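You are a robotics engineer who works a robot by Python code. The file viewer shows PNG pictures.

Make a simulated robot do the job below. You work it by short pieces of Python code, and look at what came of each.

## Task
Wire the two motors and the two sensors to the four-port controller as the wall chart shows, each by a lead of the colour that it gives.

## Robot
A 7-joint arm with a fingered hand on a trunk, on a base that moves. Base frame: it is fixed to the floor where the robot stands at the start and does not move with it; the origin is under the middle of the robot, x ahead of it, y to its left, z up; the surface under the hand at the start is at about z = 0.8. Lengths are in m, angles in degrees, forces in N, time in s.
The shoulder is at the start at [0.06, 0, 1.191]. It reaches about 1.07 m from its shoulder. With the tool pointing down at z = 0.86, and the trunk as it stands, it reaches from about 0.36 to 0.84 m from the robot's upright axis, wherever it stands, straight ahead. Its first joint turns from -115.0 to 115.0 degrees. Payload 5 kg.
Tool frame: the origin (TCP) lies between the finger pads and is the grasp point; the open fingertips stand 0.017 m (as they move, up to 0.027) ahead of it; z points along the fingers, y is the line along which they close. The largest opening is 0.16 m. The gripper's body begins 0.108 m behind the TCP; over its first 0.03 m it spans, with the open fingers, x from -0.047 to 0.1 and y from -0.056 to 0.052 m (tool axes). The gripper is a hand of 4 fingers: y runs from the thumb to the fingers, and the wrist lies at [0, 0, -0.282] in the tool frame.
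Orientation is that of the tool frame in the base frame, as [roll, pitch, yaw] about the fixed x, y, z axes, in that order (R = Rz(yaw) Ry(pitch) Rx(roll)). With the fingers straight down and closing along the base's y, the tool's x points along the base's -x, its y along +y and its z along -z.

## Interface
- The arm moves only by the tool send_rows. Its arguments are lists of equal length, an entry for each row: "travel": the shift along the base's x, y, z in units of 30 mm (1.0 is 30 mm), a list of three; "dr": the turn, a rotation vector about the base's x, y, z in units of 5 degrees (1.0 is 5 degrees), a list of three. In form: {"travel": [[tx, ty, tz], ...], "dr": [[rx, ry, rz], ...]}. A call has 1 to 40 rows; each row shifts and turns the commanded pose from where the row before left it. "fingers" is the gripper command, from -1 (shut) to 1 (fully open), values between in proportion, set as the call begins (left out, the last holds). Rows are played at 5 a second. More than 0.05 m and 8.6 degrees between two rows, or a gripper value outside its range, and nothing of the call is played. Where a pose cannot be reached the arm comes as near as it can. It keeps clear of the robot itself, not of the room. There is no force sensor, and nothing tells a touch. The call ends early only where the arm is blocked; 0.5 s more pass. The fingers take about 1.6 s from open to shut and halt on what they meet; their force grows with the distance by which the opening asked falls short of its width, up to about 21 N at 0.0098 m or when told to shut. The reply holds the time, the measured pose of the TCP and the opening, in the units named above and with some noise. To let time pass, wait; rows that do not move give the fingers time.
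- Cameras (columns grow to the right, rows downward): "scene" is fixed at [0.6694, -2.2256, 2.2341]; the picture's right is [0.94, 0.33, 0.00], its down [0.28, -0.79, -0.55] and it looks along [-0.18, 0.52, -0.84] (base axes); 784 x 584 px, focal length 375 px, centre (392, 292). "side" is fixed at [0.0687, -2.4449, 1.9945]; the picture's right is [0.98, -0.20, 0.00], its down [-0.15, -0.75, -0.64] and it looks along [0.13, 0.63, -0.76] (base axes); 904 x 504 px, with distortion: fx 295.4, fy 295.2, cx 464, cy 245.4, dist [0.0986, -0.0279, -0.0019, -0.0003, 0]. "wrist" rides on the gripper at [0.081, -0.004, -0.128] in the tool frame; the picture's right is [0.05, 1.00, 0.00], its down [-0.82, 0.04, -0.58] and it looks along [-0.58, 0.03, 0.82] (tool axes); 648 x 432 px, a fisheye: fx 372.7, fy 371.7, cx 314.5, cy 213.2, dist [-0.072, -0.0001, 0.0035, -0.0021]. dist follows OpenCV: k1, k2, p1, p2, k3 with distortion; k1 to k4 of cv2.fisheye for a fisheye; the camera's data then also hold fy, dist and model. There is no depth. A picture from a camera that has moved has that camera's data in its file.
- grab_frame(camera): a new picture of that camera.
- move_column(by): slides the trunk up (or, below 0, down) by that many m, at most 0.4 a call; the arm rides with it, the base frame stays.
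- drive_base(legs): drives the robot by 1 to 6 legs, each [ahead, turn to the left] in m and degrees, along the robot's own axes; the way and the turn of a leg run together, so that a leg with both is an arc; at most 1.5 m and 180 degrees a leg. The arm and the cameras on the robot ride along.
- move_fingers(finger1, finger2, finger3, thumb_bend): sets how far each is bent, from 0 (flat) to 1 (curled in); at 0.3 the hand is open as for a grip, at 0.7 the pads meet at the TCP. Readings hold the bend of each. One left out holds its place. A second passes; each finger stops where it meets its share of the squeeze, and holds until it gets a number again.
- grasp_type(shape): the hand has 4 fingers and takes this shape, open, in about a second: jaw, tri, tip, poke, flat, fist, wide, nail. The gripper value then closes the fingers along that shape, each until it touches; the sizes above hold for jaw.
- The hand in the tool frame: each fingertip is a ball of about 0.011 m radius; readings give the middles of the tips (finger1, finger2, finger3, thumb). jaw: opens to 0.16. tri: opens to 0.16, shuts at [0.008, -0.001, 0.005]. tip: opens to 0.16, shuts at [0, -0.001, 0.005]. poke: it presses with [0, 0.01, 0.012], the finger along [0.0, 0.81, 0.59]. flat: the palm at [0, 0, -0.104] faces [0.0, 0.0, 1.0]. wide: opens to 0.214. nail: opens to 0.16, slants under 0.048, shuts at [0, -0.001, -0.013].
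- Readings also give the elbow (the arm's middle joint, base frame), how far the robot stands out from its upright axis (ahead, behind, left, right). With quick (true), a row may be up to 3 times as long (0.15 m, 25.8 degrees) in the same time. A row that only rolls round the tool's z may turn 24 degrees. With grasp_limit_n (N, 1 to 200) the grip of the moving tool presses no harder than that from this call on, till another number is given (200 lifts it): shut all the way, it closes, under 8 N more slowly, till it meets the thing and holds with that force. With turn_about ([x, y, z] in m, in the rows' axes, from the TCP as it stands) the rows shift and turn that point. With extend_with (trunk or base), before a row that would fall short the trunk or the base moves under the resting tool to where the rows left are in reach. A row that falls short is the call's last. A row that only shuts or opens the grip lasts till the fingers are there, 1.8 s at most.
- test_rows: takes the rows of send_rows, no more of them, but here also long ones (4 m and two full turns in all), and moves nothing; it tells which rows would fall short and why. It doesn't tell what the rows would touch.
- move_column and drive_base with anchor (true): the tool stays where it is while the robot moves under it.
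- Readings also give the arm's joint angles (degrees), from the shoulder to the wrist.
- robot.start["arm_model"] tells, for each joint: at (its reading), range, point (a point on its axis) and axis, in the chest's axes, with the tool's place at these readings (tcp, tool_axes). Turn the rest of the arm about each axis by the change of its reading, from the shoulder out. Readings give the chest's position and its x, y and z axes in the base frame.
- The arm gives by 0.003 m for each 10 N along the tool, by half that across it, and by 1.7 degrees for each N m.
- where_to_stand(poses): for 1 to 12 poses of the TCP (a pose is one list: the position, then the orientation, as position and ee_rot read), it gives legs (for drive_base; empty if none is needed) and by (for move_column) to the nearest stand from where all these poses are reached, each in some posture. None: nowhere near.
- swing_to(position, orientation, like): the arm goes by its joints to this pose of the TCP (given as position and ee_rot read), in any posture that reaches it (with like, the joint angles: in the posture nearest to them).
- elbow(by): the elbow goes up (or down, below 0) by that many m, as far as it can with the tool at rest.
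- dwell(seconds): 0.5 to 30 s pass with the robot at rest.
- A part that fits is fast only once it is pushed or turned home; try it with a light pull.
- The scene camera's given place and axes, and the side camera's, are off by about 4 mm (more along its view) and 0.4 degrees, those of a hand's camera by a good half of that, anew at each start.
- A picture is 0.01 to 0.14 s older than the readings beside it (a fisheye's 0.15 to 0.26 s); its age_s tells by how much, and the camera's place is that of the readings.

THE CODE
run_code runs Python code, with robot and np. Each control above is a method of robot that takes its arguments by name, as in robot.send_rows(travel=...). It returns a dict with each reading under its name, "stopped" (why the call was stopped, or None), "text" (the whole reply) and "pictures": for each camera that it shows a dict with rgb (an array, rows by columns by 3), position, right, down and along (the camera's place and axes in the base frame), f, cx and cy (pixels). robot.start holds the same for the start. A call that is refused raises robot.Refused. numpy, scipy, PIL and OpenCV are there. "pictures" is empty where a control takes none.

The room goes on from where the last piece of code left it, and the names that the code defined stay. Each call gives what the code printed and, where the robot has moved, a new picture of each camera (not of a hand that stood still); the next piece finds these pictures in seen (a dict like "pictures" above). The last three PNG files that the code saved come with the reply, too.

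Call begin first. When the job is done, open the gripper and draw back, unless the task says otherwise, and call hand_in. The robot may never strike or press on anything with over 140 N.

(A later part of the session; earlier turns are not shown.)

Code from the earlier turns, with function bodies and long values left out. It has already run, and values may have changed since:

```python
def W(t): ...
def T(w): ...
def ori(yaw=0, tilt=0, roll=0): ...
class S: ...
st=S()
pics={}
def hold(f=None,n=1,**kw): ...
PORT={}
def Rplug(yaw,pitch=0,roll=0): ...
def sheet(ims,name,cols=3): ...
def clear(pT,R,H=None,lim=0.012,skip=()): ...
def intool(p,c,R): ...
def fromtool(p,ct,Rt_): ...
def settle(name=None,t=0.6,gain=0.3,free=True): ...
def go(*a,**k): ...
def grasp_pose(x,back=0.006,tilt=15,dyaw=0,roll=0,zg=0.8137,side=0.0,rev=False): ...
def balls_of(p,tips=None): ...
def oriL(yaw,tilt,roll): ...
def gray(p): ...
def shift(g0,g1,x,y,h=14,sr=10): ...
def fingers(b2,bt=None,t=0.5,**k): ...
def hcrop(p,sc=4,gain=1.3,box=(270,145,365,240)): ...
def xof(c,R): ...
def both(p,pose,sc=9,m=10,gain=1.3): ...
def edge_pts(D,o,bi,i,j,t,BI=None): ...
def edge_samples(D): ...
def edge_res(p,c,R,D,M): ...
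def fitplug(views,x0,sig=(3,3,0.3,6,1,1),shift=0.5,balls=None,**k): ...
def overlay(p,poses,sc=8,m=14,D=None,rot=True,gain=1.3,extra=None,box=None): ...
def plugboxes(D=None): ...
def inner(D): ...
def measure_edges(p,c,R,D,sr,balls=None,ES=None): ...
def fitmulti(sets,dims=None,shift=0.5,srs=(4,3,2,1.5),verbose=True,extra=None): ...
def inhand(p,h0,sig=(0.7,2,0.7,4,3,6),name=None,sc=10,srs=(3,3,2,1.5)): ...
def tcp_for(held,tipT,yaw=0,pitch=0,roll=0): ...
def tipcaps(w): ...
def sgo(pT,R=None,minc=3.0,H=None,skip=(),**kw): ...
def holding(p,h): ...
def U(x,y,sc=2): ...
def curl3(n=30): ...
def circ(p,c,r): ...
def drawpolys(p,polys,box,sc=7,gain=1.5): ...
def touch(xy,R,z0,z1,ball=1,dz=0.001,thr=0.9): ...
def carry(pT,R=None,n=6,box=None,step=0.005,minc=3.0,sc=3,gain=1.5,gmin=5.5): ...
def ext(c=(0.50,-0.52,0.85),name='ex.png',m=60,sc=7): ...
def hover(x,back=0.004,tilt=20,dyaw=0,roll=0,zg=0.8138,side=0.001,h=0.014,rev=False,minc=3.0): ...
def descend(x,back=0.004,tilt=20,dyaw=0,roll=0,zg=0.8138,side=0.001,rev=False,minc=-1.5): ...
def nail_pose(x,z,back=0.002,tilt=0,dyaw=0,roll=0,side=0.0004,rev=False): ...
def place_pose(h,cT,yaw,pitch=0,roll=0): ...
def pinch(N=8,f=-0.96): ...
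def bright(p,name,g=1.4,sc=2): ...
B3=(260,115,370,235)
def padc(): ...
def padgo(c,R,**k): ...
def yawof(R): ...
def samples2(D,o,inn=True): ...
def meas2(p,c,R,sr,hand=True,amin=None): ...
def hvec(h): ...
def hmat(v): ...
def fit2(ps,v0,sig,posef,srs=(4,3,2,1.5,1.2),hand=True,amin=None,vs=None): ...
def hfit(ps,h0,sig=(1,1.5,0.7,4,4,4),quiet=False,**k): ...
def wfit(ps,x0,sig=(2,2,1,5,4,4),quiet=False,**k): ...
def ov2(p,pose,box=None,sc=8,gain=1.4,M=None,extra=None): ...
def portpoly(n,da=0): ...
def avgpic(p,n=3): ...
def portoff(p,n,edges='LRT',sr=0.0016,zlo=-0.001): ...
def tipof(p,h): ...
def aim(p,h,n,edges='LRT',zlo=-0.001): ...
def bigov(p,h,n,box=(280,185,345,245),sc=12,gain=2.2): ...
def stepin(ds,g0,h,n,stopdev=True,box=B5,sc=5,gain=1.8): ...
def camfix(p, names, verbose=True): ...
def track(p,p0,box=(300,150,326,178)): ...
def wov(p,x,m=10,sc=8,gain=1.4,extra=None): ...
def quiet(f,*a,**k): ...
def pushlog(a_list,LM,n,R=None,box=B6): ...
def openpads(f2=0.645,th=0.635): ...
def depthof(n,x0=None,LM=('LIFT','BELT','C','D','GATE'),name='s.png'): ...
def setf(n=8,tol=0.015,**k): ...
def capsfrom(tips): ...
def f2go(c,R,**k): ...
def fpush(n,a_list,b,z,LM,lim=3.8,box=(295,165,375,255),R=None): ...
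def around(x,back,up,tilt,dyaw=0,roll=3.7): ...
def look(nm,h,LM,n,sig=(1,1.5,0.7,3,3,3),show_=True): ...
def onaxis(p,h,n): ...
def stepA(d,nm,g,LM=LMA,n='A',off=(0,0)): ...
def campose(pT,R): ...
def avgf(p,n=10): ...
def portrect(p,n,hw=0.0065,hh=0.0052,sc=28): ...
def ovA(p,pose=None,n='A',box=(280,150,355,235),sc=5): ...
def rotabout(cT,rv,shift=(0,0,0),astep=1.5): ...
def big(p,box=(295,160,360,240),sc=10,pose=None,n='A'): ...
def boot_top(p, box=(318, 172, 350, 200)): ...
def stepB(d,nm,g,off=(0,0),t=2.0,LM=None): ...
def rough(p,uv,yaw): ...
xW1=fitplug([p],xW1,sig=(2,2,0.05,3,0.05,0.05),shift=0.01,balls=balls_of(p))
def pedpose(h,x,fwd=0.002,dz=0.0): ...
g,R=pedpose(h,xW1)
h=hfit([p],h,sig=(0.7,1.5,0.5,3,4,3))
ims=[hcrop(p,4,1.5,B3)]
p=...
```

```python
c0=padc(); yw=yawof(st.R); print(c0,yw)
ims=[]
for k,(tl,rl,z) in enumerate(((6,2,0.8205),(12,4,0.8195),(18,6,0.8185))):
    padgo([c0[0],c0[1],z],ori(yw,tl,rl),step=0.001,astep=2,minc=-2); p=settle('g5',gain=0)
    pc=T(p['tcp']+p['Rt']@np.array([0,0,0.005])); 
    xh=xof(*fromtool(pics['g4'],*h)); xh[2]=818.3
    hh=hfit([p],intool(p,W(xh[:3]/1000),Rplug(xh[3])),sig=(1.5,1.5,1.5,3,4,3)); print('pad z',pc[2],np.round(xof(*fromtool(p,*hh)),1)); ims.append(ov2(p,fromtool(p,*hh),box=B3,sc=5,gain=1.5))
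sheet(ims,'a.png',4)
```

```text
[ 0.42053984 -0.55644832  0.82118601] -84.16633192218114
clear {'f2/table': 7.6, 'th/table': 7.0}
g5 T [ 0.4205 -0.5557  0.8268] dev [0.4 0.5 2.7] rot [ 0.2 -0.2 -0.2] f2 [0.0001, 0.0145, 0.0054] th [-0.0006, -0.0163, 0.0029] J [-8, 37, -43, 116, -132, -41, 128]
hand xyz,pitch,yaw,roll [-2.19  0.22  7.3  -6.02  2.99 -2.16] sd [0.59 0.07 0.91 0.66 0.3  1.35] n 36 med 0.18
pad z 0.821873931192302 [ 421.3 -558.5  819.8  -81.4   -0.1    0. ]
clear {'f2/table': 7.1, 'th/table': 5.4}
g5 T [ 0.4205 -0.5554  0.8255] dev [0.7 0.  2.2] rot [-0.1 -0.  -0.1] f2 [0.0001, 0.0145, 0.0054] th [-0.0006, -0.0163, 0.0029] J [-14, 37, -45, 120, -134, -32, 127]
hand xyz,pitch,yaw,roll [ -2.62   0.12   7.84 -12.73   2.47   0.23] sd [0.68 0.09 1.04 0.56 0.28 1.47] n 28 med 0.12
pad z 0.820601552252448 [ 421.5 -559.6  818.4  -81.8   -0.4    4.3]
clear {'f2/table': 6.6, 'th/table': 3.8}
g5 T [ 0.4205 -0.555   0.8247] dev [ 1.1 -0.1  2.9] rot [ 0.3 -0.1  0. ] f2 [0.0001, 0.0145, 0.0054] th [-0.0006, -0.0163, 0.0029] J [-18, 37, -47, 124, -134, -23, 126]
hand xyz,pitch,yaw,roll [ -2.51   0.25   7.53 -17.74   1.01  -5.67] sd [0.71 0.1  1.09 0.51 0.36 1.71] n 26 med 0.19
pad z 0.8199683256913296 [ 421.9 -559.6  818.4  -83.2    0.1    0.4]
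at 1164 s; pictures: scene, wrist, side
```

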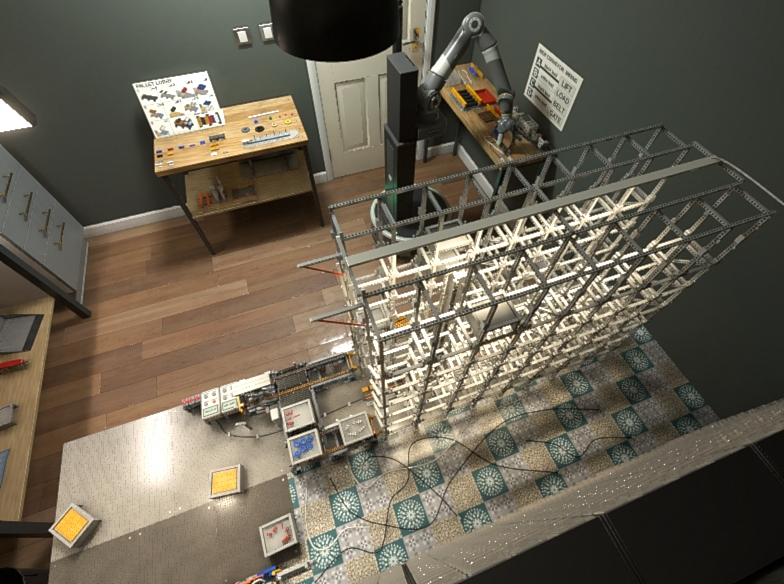

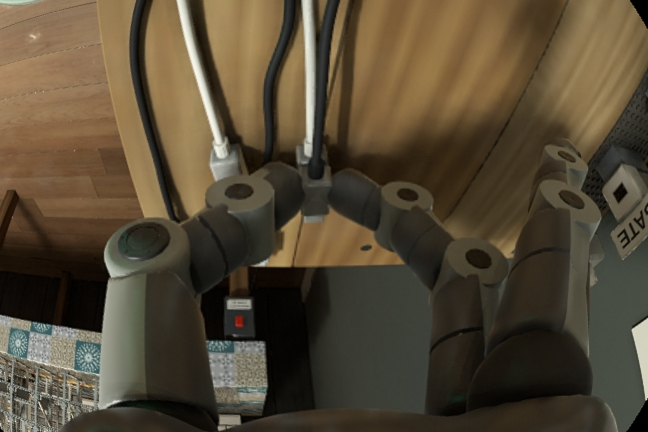

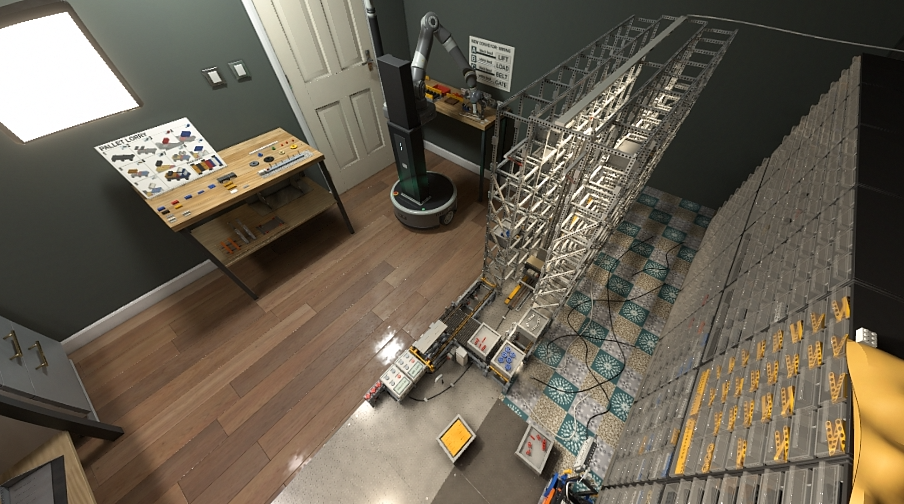

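```python
def pedlook(nm,xh,show=True):
    p=settle(nm,gain=0,free=False); t=p['tips']
    zf=T(p['tcp']+p['Rt']@t[1])[2]*1000; zt=T(p['tcp']+p['Rt']@t[3])[2]*1000
    x=wfit([p],[xh[0],xh[1],818.3,xh[3],0,0],sig=(1.5,2,0.3,4,3,3),quiet=True); hh=intool(p,W(x[:3]/1000),Rplug(*x[3:]))
    print('   pads above plug centre',round(zf-818.3,1),round(zt-818.3,1),'x',np.round(x,1),'h',np.round(hvec(hh),1))
    return p,x,hh
ims=[]; xh=xof(*fromtool(p,*hh))
for k,(tl,rl,z) in enumerate(((12,6,0.8175),(22,6,0.8168),(18,6,0.8168))):
    padgo([c0[0],c0[1],z],ori(yw,tl,rl),step=0.001,astep=2,minc=-2); p,xh,hh=pedlook('g6',xh); ims.append(ov2(p,fromtool(p,*hh),box=B3,sc=5,gain=1.5))
sheet(ims,'b.png',3)
```

```text
clear {'f2/table': 5.6, 'th/table': 2.8}
g6 T [ 0.4209 -0.5553  0.8243] dev [1.  0.2 2. ] rot [-0.3 -0.3 -0. ] f2 [0.0001, 0.0145, 0.0054] th [-0.0006, -0.0163, 0.0029] J [-12, 35, -44, 122, -132, -28, 123]
   pads above plug centre 2.4 1.6 x [ 422.4 -560.   818.3  -83.1    0.2    1.8] h [ -3.4   0.3   7.  -12.3   1.1  -4.5]
clear {'f2/table': 4.9, 'th/table': 2.0}
g6 T [ 0.42   -0.5541  0.8238] dev [0.1 0.5 2.4] rot [-0.2  0.1 -0.4] f2 [0.0001, 0.0145, 0.0054] th [-0.0006, -0.0163, 0.0029] J [-24, 40, -50, 126, -135, -19, 128]
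   pads above plug centre 2.0 1.4 x [ 421.7 -561.   818.4  -84.6    0.8   -2.1] h [ -4.4   0.5   7.7 -21.4   0.   -8.1]
clear {'f2/table': 4.9, 'th/table': 2.0}
g6 T [ 0.4208 -0.5543  0.8235] dev [0.9 0.6 2. ] rot [-0.3 -0.1 -0.3] f2 [0.0001, 0.0145, 0.0054] th [-0.0006, -0.0163, 0.0029] J [-18, 37, -47, 124, -136, -22, 127]
   pads above plug centre 1.6 0.9 x [ 422.5 -560.6  818.3  -84.     0.7    1.9] h [ -4.4   0.6   7.  -17.7   0.5  -4.2]
at 1169 s; pictures: scene, wrist, side, b.png
```

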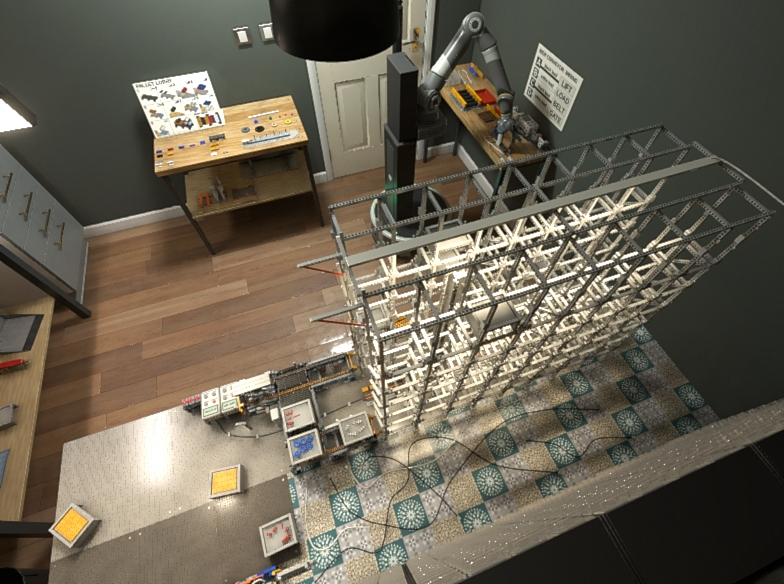

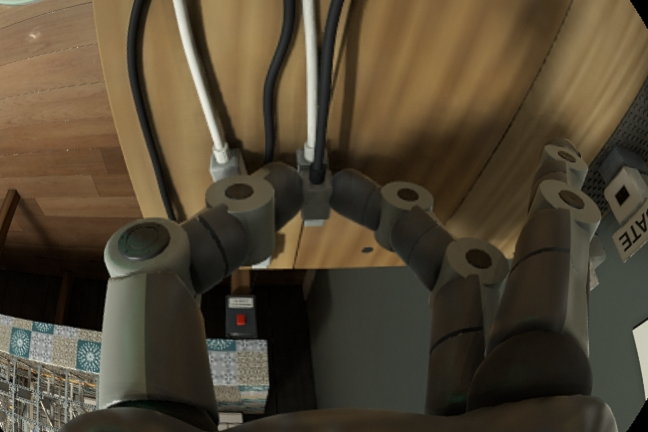

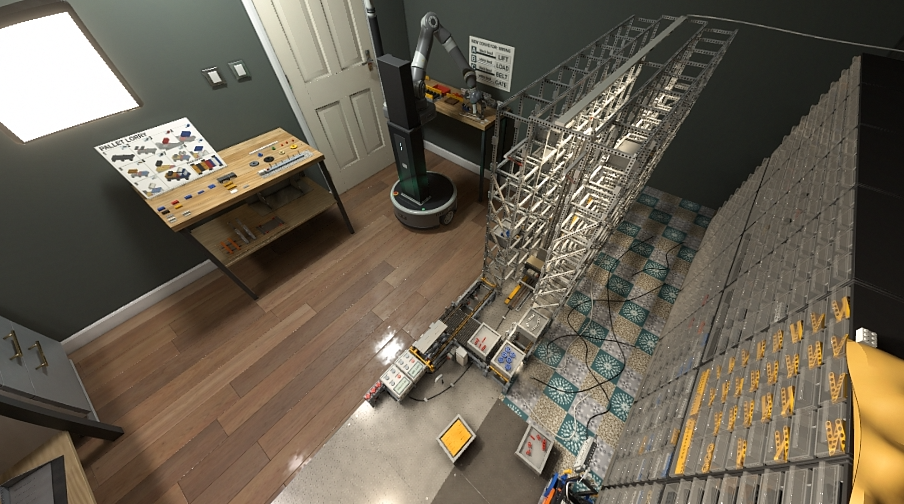

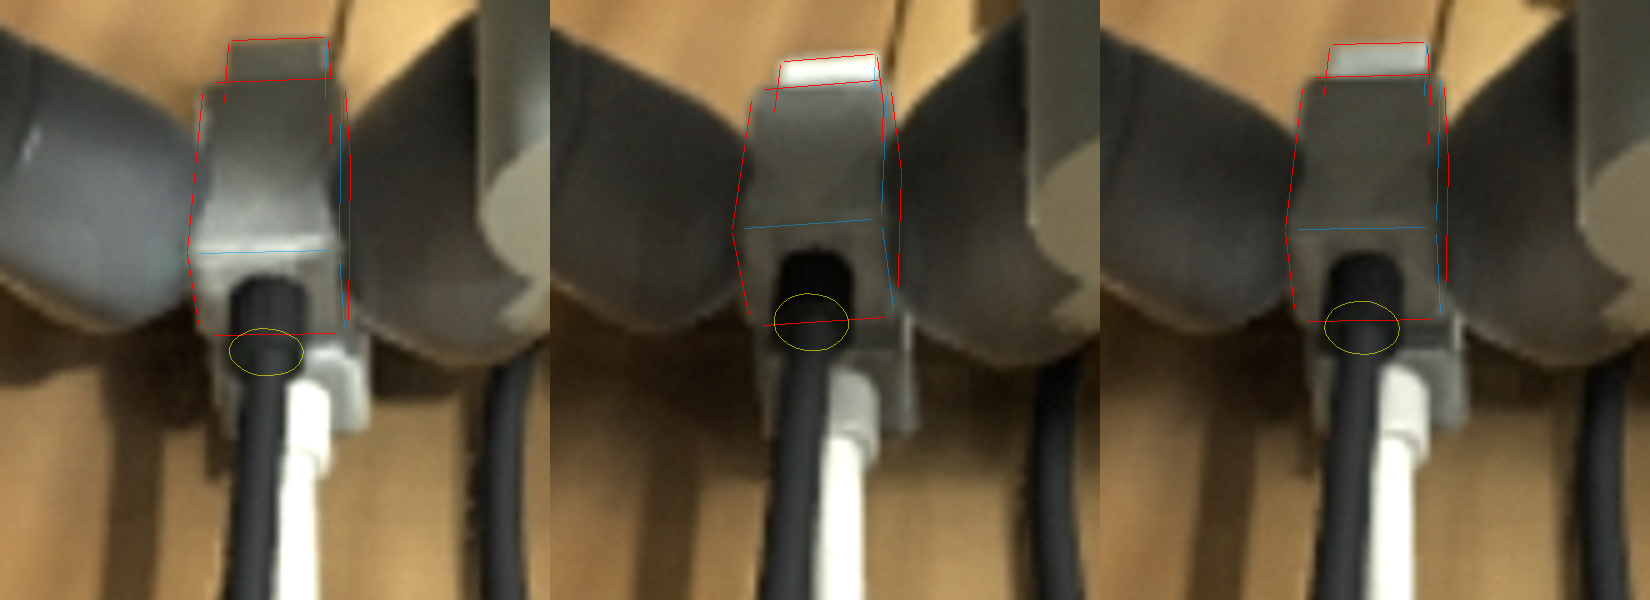

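```python
padgo([c0[0],c0[1],0.8200],ori(yw,18,6),step=0.001,minc=-2)
pinch(14,-1.0)
p,xh,hh=pedlook('g7',xh); ims=[ov2(p,fromtool(p,*hh),box=B3,sc=5,gain=1.5)]
ims+=carry(T(st.p)+[0,0,0.02],n=2,box=B3,sc=5,gmin=1.0)
sheet(ims,'a.png',3)
```

```text
clear {'f2/table': 4.9, 'th/table': 2.1}
w 0.0104 bend [0.14, 0.68, 0.13, 0.68] tips [[0.0298, 0.1095, -0.0023], [0.0001, 0.0145, 0.0054], [-0.0309, 0.1105, -0.0036], [-0.0006, -0.0163, 0.0029]] None
w 0.1172 bend [0.11, 0.68, 0.03, 0.68] tips [[0.0297, 0.1135, -0.0057], [0.0001, 0.0145, 0.0054], [-0.0295, 0.1233, -0.0142], [-0.0006, -0.0163, 0.0029]] None
w 0.1229 bend [0.07, 0.68, 0.0, 0.68] tips [[0.03, 0.1182, -0.0089], [0.0001, 0.0145, 0.0054], [-0.03, 0.1262, -0.0159], [-0.0006, -0.0163, 0.0029]] None
w 0.1252 bend [0.04, 0.68, 0.0, 0.68] tips [[0.0306, 0.1213, -0.011], [0.0001, 0.0145, 0.0054], [-0.03, 0.1262, -0.0159], [-0.0006, -0.0163, 0.0029]] None
w 0.1216 bend [0.07, 0.68, 0.0, 0.68] tips [[0.0301, 0.1171, -0.0083], [0.0001, 0.0145, 0.0054], [-0.03, 0.1262, -0.0159], [-0.0006, -0.0163, 0.0029]] None
g7 T [ 0.4206 -0.5544  0.8248] dev [0.7 0.6 0.1] rot [-0.1  0.1 -0.3] f2 [0.0001, 0.0145, 0.0054] th [-0.0006, -0.0163, 0.0029] J [-19, 37, -47, 124, -136, -22, 127]
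   pads above plug centre 2.9 2.3 x [ 422.4 -561.2  818.4  -86.1   -0.2    0.9] h [ -4.6   0.4   8.4 -18.1  -1.6  -5.1]
clear {'th/table': 5.3}
gaps [np.float64(6.8), np.float64(6.8)] [0.0001 0.0145 0.0054] [-0.0006 -0.0163  0.0029]
at 1177 s; pictures: scene, wrist, side, a.png
```

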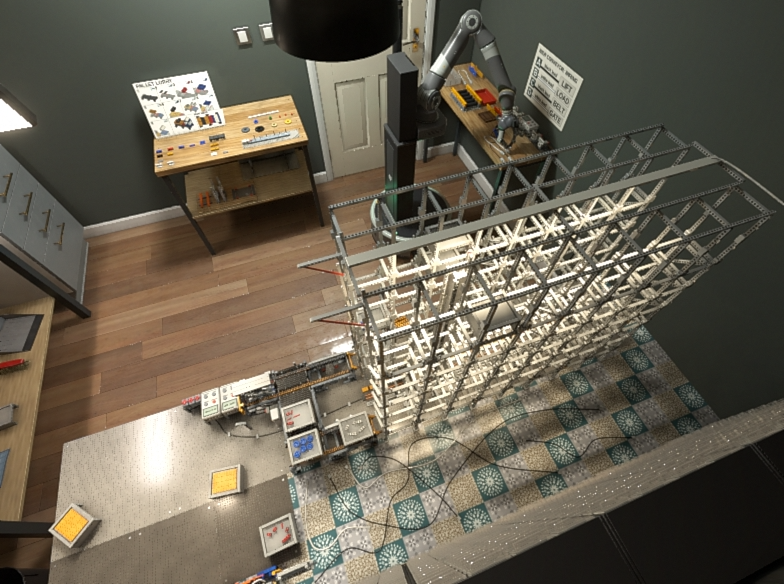

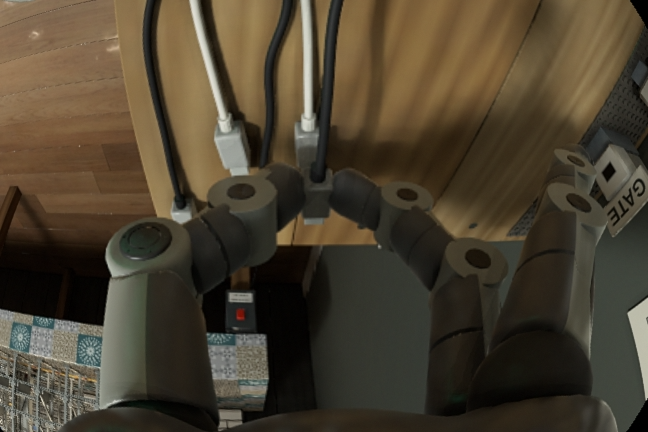

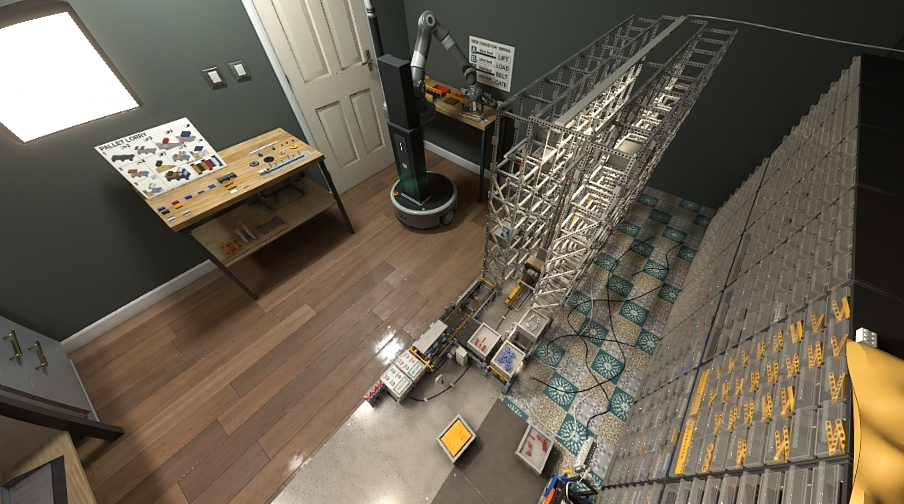

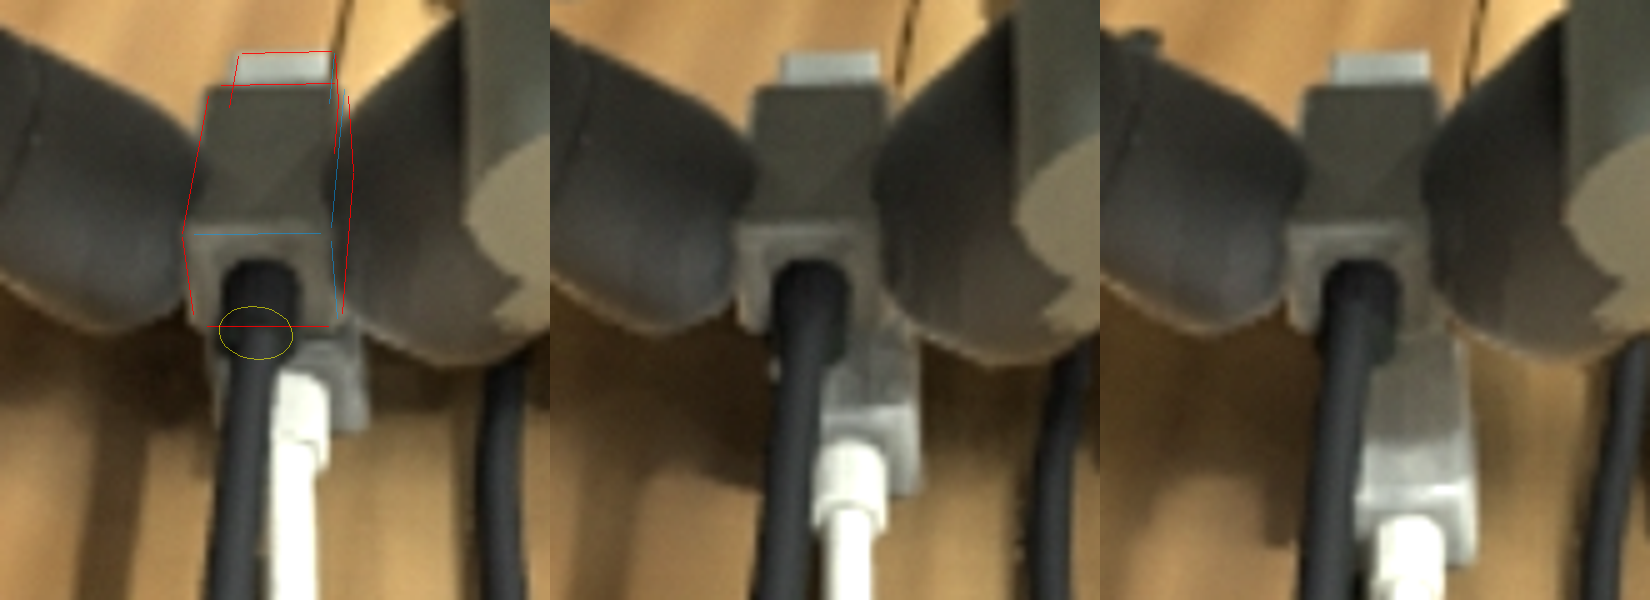

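```python
ims=carry(T(st.p)+[0.01,0.02,0.03],n=2,box=B3,sc=5,gmin=1.0)
p=avgpic(settle('g8'),3); h=hfit([p],hh,sig=(0.7,1.5,0.6,3,4,3))
sheet([ov2(p,fromtool(p,*h),box=B3,sc=7,gain=1.5)],'a.png',1)
t=np.array(st.last['fingertips']); tf=t.copy(); tf[0]=[0.03,0.126,-0.017]; tf[2]=[-0.03,0.126,-0.017]; tc=tf.copy(); tc[2]=[-0.03,-0.025,-0.053]
for n in ('LIFT','B','C','D','BELT','GATE','LOAD'):
    g,R=tcp_for(h,PORT[n]+[0.0085,0,0])
    print(n,'flat',clear(g,R,capsfrom(tf),lim=0.008),'curl',clear(g,R,capsfrom(tc),lim=0.008))
```

```text
gaps [np.float64(6.8), np.float64(6.8)] [0.0001 0.0145 0.0054] [-0.0006 -0.0163  0.0029]
g8 T [ 0.4293 -0.5347  0.874 ] dev [-1.1  0.5 -1.4] rot [-0.2  0.  -0.3] f2 [0.0001, 0.0145, 0.0054] th [-0.0006, -0.0163, 0.0029] J [-29, 34, -56, 124, -140, -30, 137]
hand xyz,pitch,yaw,roll [ -4.64   0.66   8.38 -17.71  -0.57  -7.88] sd [0.35 0.09 0.51 0.42 0.38 2.07] n 26 med 0.16
LIFT flat {'f2/LIFT': 4.9, 'th/LIFT': 3.8, 'th/LIFTlab': 7.6} curl {'f2/LIFT': 4.9, 'th/LIFT': 3.8, 'f3/LIFTlab': 3.5, 'th/LIFTlab': 7.6}
B flat {'f2/ctrl': 4.9, 'th/ctrl': 3.4, 'f3/LIFTlab': -1.9} curl {'f2/ctrl': 4.9, 'th/ctrl': 3.4}
C flat {'f2/ctrl': 4.9, 'th/ctrl': 3.4, 'f3/LIFTlab': -1.9} curl {'f2/ctrl': 4.9, 'th/ctrl': 3.4}
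D flat {'f2/ctrl': 4.9, 'th/ctrl': 3.4, 'f3/LIFTlab': 4.0} curl {'f2/ctrl': 4.9, 'th/ctrl': 3.4}
BELT flat {'f2/BELT': 4.9, 'th/BELT': 3.8, 'th/BELTlab': 7.7} curl {'f2/BELT': 4.9, 'th/BELT': 3.8, 'f3/BELTlab': 3.1, 'th/BELTlab': 7.7}
GATE flat {'f3/ctrl': 4.5, 'f3/buttons': 3.2, 'f2/GATE': 4.9, 'th/GATE': 3.8, 'th/GATElab': 7.3} curl {'f2/GATE': 4.9, 'th/GATE': 3.8, 'f3/GATElab': 4.4, 'th/GATElab': 7.3}
LOAD flat {'f3/ctrl': 6.6, 'f2/LOAD': 4.9, 'th/LOAD': 3.8, 'f2/LOADlab': 7.9, 'th/LOADlab': 7.2} curl {'f2/LOAD': 4.9, 'th/LOAD': 3.8, 'f2/LOADlab': 7.9, 'f3/LOADlab': 4.8, 'th/LOADlab': 7.2}
at 1180 s; pictures: scene, wrist, side, a.png
```

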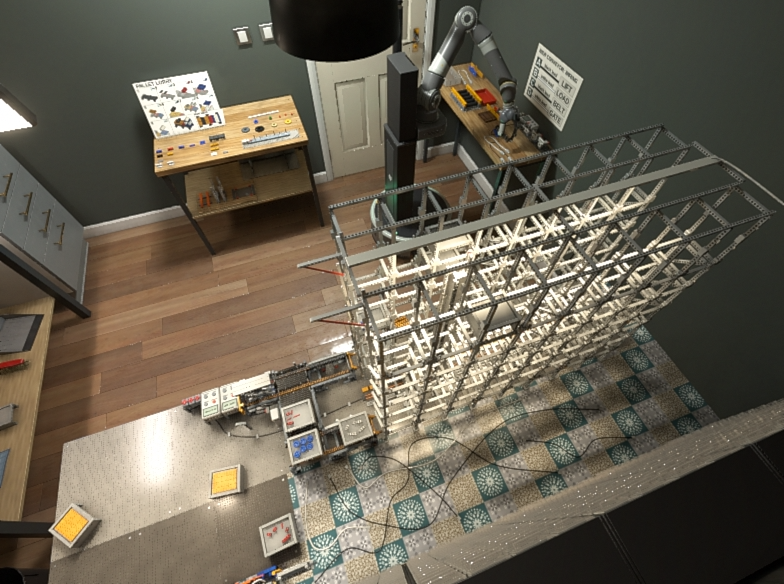

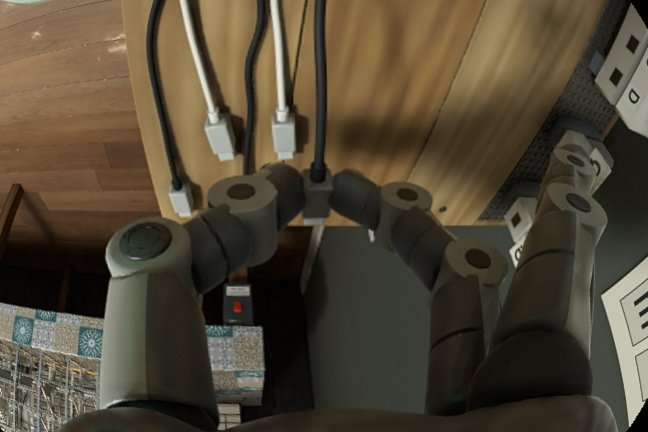

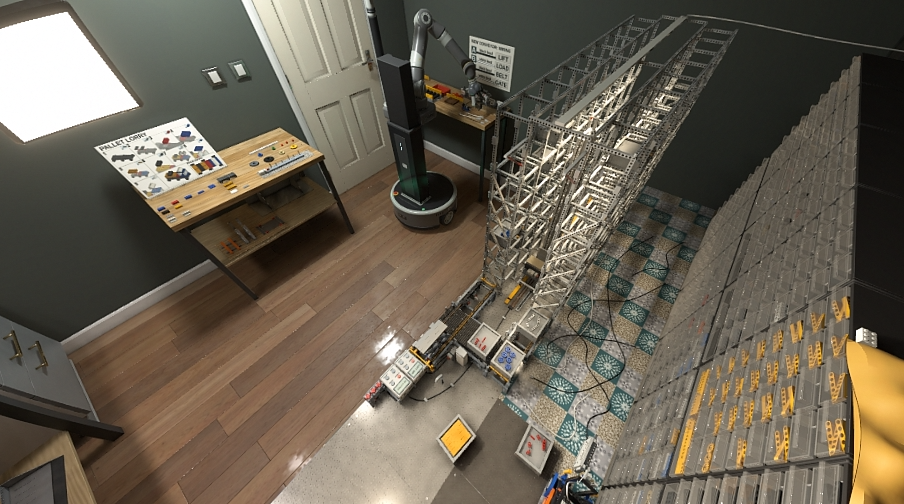

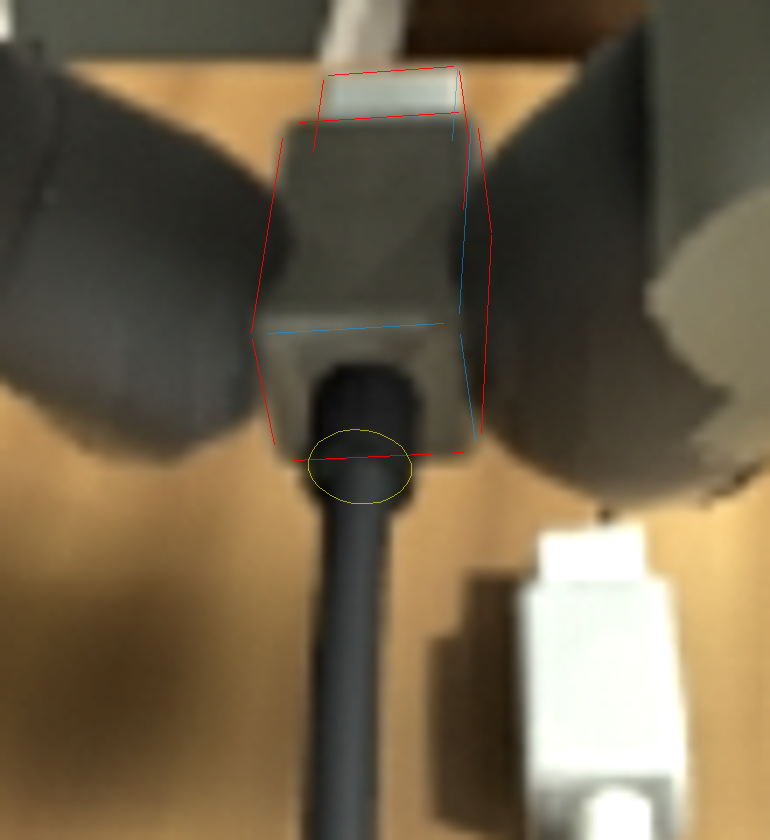

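```python
v=hvec(h); v[5]=-5.5; h=hmat(v)
setf(3,finger1=0,finger3=0)
g,R=tcp_for(h,PORT['LIFT']+[-0.022,0,0.0])
ims=carry([0.46,-0.48,0.915],ori(-45,18,5.5),n=2,box=B3,sc=3,gmin=1.0,step=0.008)
ims+=carry([0.515,-0.40,0.935],R,n=2,box=B3,sc=3,gmin=1.0,step=0.008)
ims+=carry([0.535,-0.297,0.925],R,n=2,box=B3,sc=3,gmin=1.0,step=0.008)
sheet(ims,'a.png',6); ext((0.5,-0.35,0.85))
```

```text
3 w 0.1194 bend [0.09, 0.68, 0.0, 0.68] tips [[0.0299, 0.1149, -0.0075], [0.0001, 0.0145, 0.0054], [-0.03, 0.1262, -0.0159], [-0.0006, -0.0163, 0.0029]] None
gaps [np.float64(6.8), np.float64(6.8)] [0.0001 0.0145 0.0054] [-0.0006 -0.0163  0.0029]
gaps [np.float64(6.8), np.float64(6.8)] [0.0001 0.0145 0.0054] [-0.0006 -0.0163  0.0029]
gaps [np.float64(6.8), np.float64(6.8)] [0.0001 0.0145 0.0054] [-0.0006 -0.0163  0.0029]
at 1197 s; pictures: scene, wrist, side, a.png, ex.png
```

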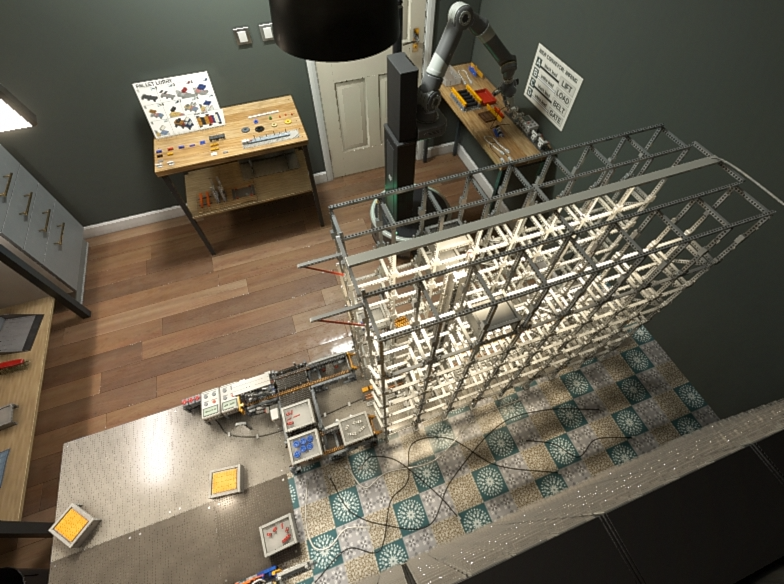

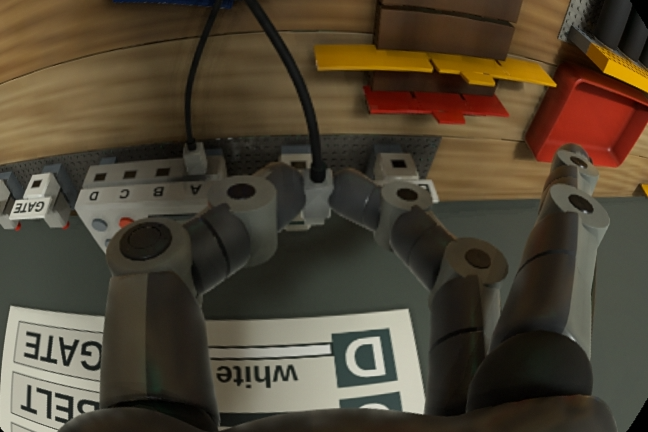

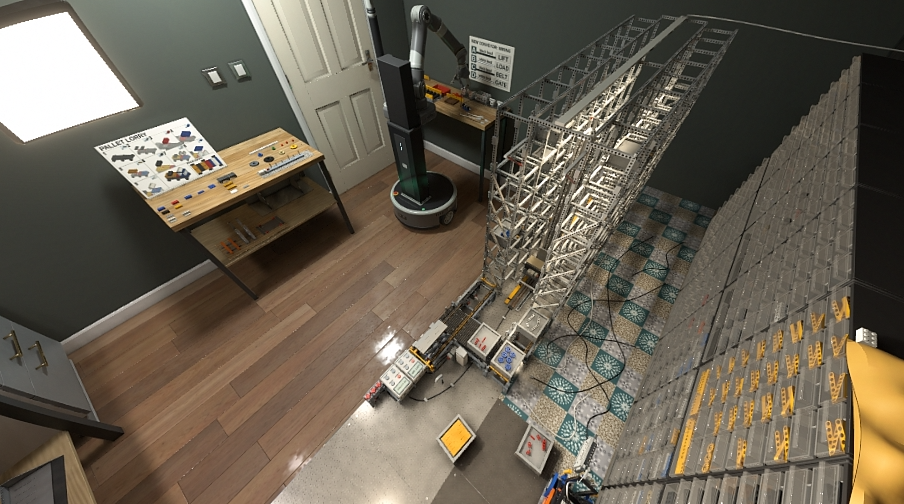

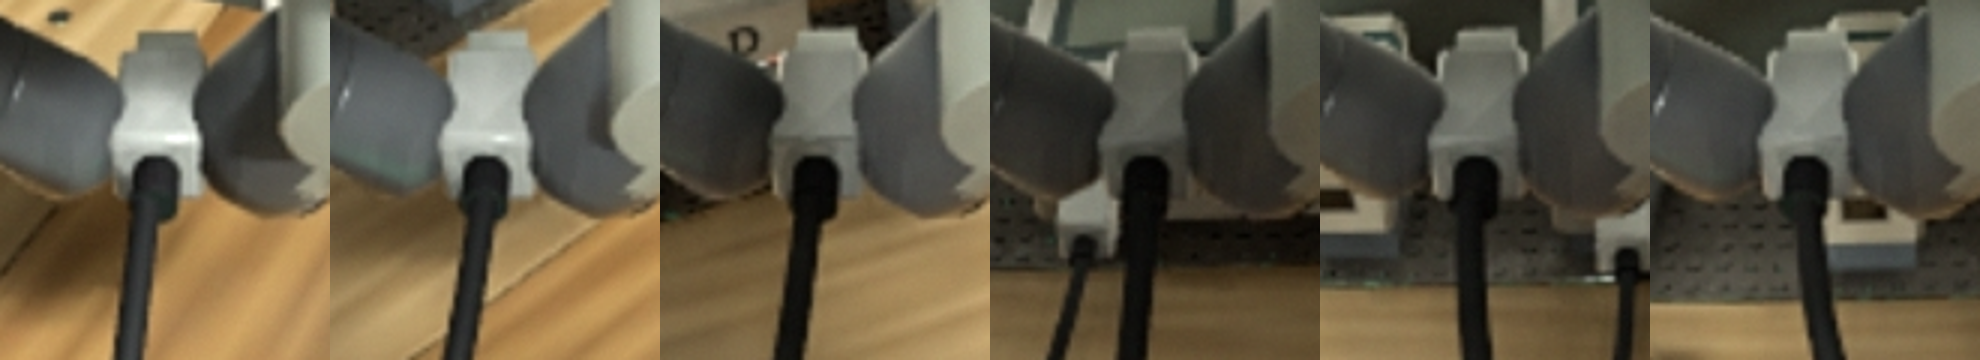

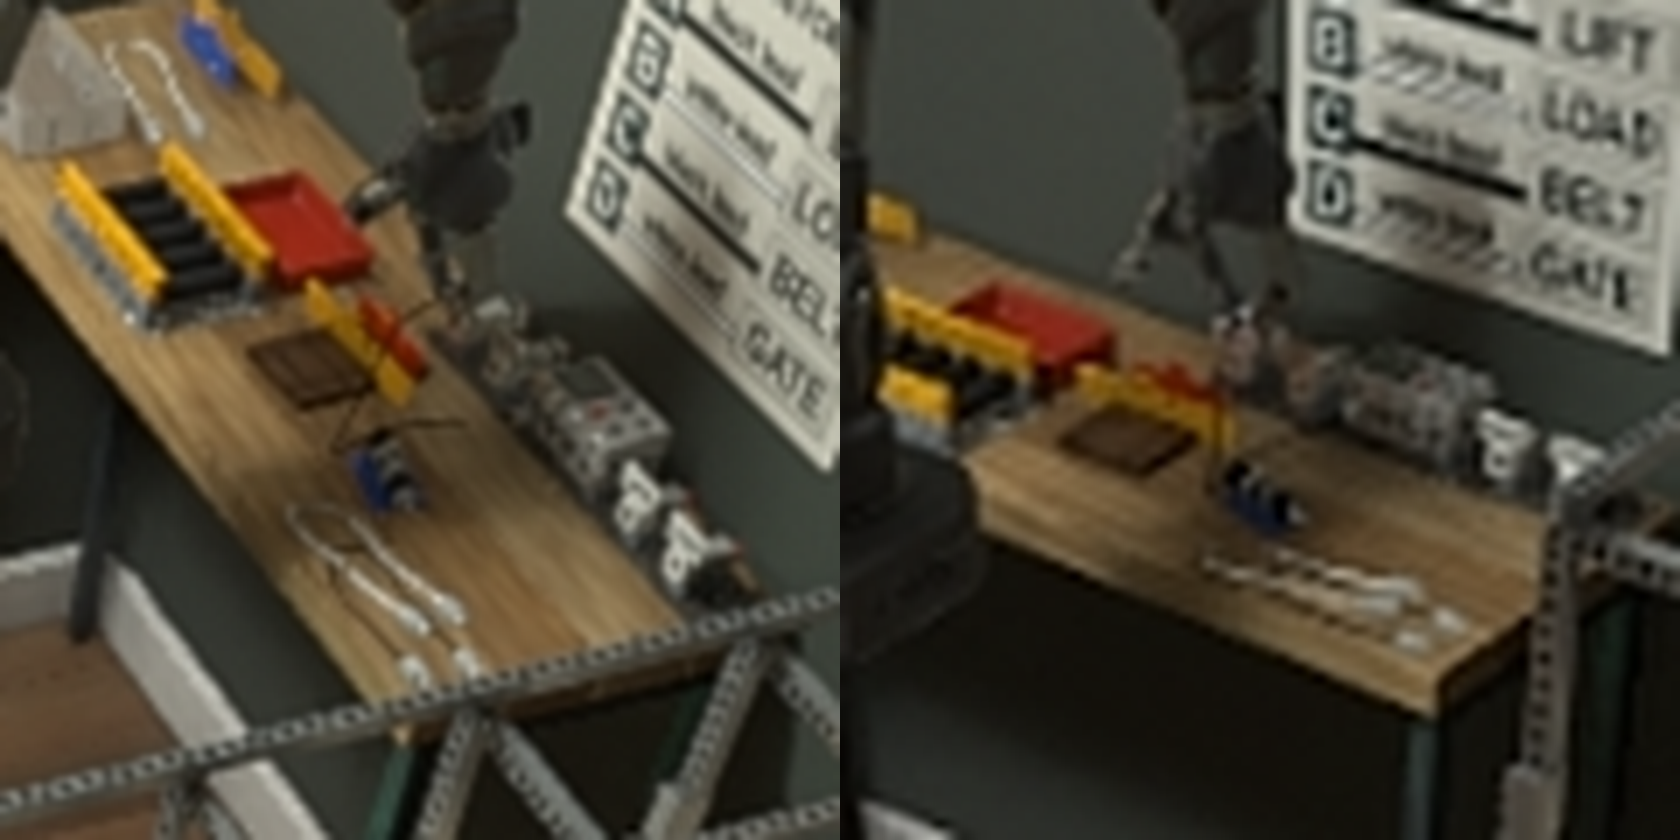

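```python
for i in range(5):
    r=robot.move_fingers(finger1=0); st.last=r; print(r['bend'],r['fingertips'][0],r['fingertips'][1],r['fingertips'][3])
    if r['bend'][0]<0.015: break
H=capsfrom(st.last['fingertips'])
for d in (-0.022,-0.012,-0.004,0.004,0.009):
    g,R=tcp_for(h,PORT['LIFT']+[d,0,0.0]); print(d,clear(g,R,H,lim=0.01))
```

```text
[0.06, 0.68, 0.0, 0.68] [0.0304, 0.1176, -0.0089] [0.0001, 0.0145, 0.0054] [-0.0006, -0.0163, 0.0029]
[0.08, 0.68, 0.0, 0.68] [0.0302, 0.116, -0.008] [0.0001, 0.0145, 0.0054] [-0.0006, -0.0163, 0.0029]
[0.06, 0.68, 0.0, 0.68] [0.0306, 0.1175, -0.0093] [0.0001, 0.0145, 0.0054] [-0.0006, -0.0163, 0.0029]
[0.09, 0.68, 0.0, 0.68] [0.0305, 0.1149, -0.007] [0.0001, 0.0145, 0.0054] [-0.0006, -0.0163, 0.0029]
[0.07, 0.68, 0.0, 0.68] [0.0295, 0.1177, -0.0084] [0.0001, 0.0145, 0.0054] [-0.0006, -0.0163, 0.0029]
-0.022 {'f1/yel': 4.4, 'f1/yeltab': -3.6}
-0.012 {'f1/redtab': 6.8, 'f1/yel': 5.9, 'f1/yeltab': -0.9}
-0.004 {'f3/BELTlab': 9.0, 'f1/red': 6.3, 'f1/redtab': -0.2, 'f1/yeltab': 5.5}
0.004 {'f3/BELTlab': 6.0, 'f2/LIFT': 9.4, 'th/LIFT': 8.2, 'f1/red': 4.4, 'f1/redtab': -4.5}
0.009 {'f3/BELTlab': 5.7, 'f2/LIFT': 4.4, 'th/LIFT': 3.3, 'f2/LIFTlab': 8.0, 'th/LIFTlab': 6.8, 'th/LIFTbody': 8.6, 'f1/red': 4.4, 'f1/redtab': -4.5}
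at 1202 s; pictures: scene, wrist, side
```

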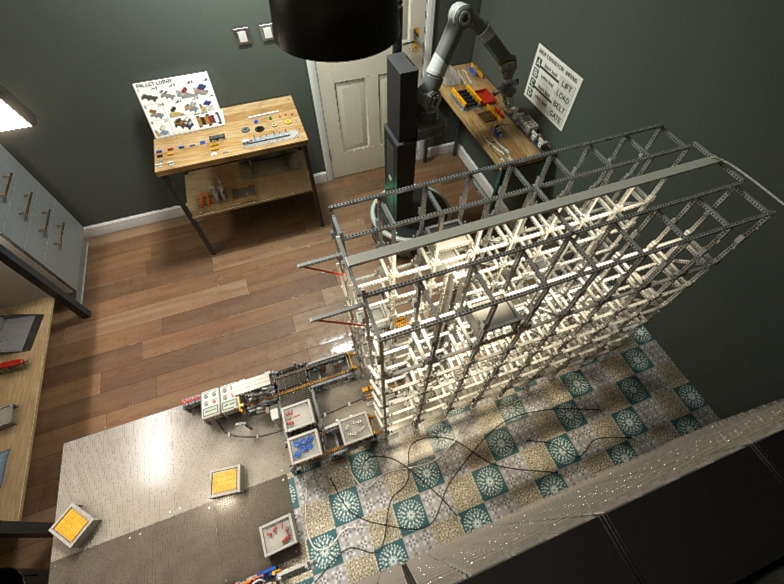

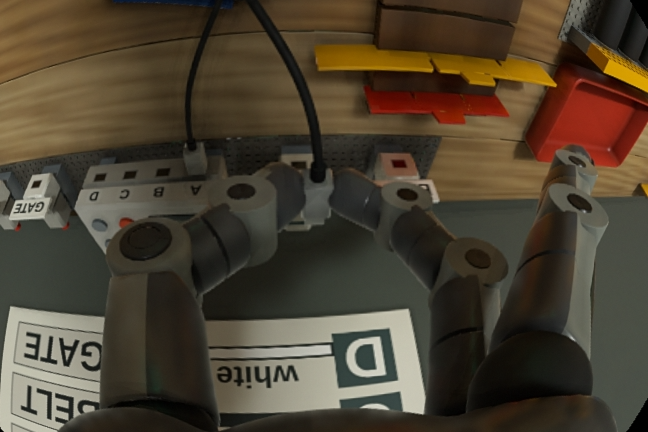

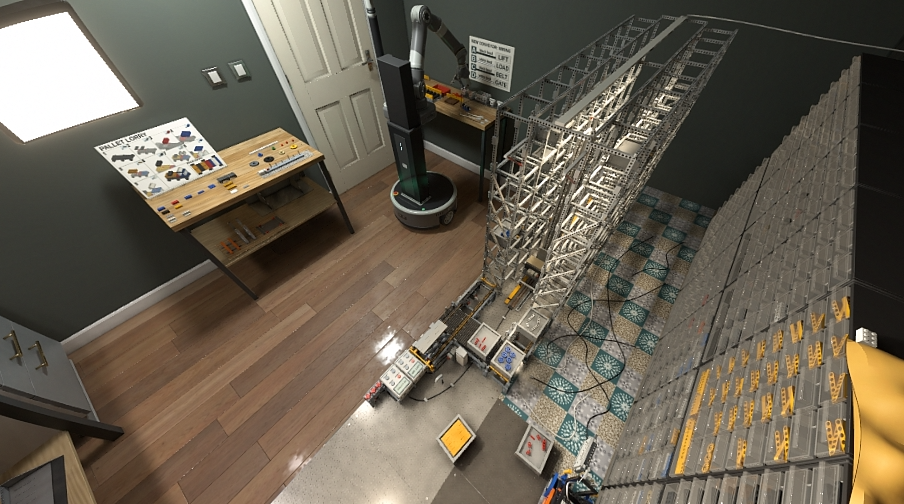

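```python
r=robot.dwell(seconds=2); print(r['bend'])
r=hold(None,1,grasp_limit_n=200); print(r['bend'],r['fingertips'])
for i in range(4):
    r=robot.move_fingers(finger1=0); st.last=r; print(r['bend'],r['fingertips'][0],r['fingertips'][1],r['fingertips'][3])
    if r['bend'][0]<0.015: break
print(r['text'])
```

```text
[0.07, 0.68, 0.0, 0.68]
[0.07, 0.68, 0.0, 0.68] [[0.0295, 0.1177, -0.0084], [0.0001, 0.0145, 0.0054], [-0.03, 0.1262, -0.0159], [-0.0006, -0.0163, 0.0029]]
[0.07, 0.68, 0.0, 0.68] [0.0295, 0.1177, -0.0084] [0.0001, 0.0145, 0.0054] [-0.0006, -0.0163, 0.0029]
[0.07, 0.68, 0.0, 0.68] [0.0295, 0.1177, -0.0084] [0.0001, 0.0145, 0.0054] [-0.0006, -0.0163, 0.0029]
[0.07, 0.68, 0.0, 0.68] [0.0295, 0.1177, -0.0084] [0.0001, 0.0145, 0.0054] [-0.0006, -0.0163, 0.0029]
[0.07, 0.68, 0.0, 0.68] [0.0295, 0.1177, -0.0084] [0.0001, 0.0145, 0.0054] [-0.0006, -0.0163, 0.0029]
clock: 1207.4
position: [0.6022, 0.1081, 0.9247]
ee_rot: [174.0, 17.8, -142.0]
grip_width: 0.1221
shape: fingers
bend: [0.07, 0.68, 0.0, 0.68]
fingertips: [[0.0295, 0.1177, -0.0084], [0.0001, 0.0145, 0.0054], [-0.03, 0.1262, -0.0159], [-0.0006, -0.0163, 0.0029]]
joint angles: [-21.8, 21.7, -28.1, 115.8, -138.1, -35.8, 71.8]
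elbow: [0.2777, -0.1112, 1.4372]
trunk travel left (down, up): [-0.7, 0.29]
robot x, y, heading: [0.1387, -0.299, 41.0]
stands out: [0.658, 0.302, 0.345, 0.345]
chest position: [0.1378, -0.2976, 1.0906]
chest axes: [[0.7577, 0.6526, -0.0001], [-0.6526, 0.7577, -0.0001], [0.0, 0.0001, 1.0]]
at 1207 s; pictures: scene, wrist, side
```

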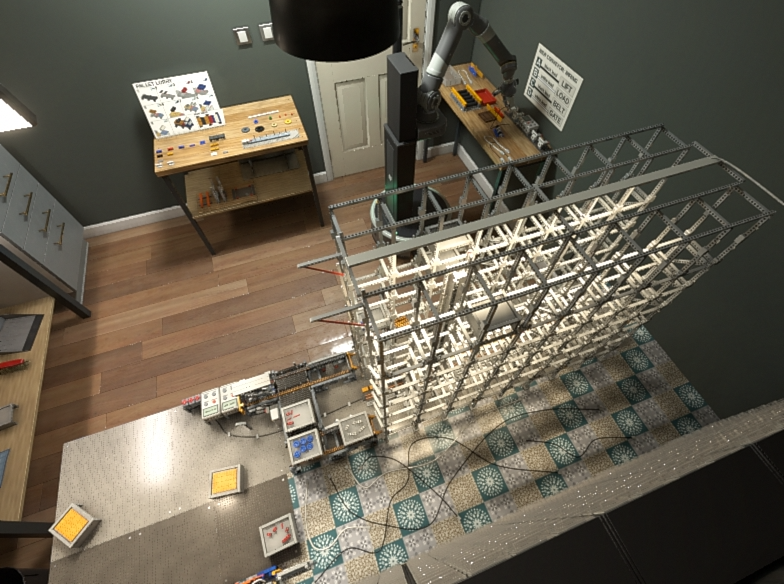

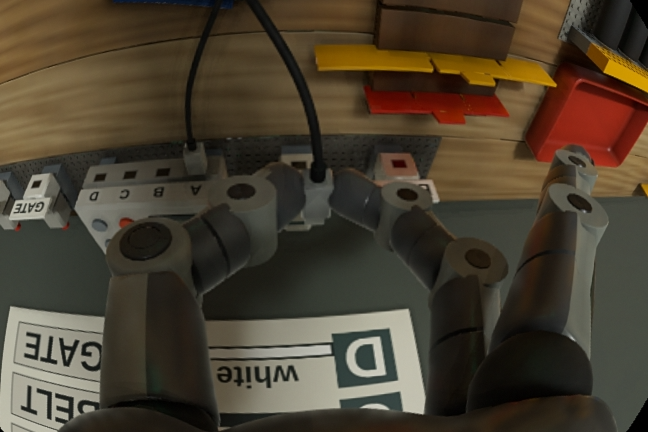

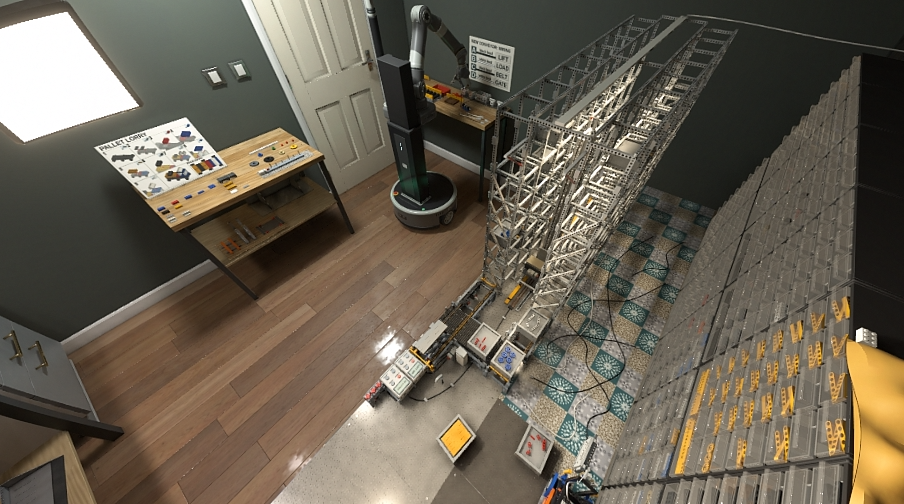

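```python
for v_ in (0.2,0,0,0):
    r=robot.move_fingers(finger1=v_); st.last=r; print(v_,r['bend'],r['fingertips'][0],r['fingertips'][1],r['fingertips'][3])
    if r['bend'][0]<0.015: break
```

```text
0.2 [0.16, 0.68, 0.0, 0.68] [0.0303, 0.1083, -0.0024] [0.0001, 0.0145, 0.0054] [-0.0006, -0.0163, 0.0029]
0 [0.01, 0.68, 0.0, 0.68] [0.0301, 0.1266, -0.0167] [0.0001, 0.0145, 0.0054] [-0.0006, -0.0163, 0.0029]
at 1209 s; pictures: scene, wrist, side
```

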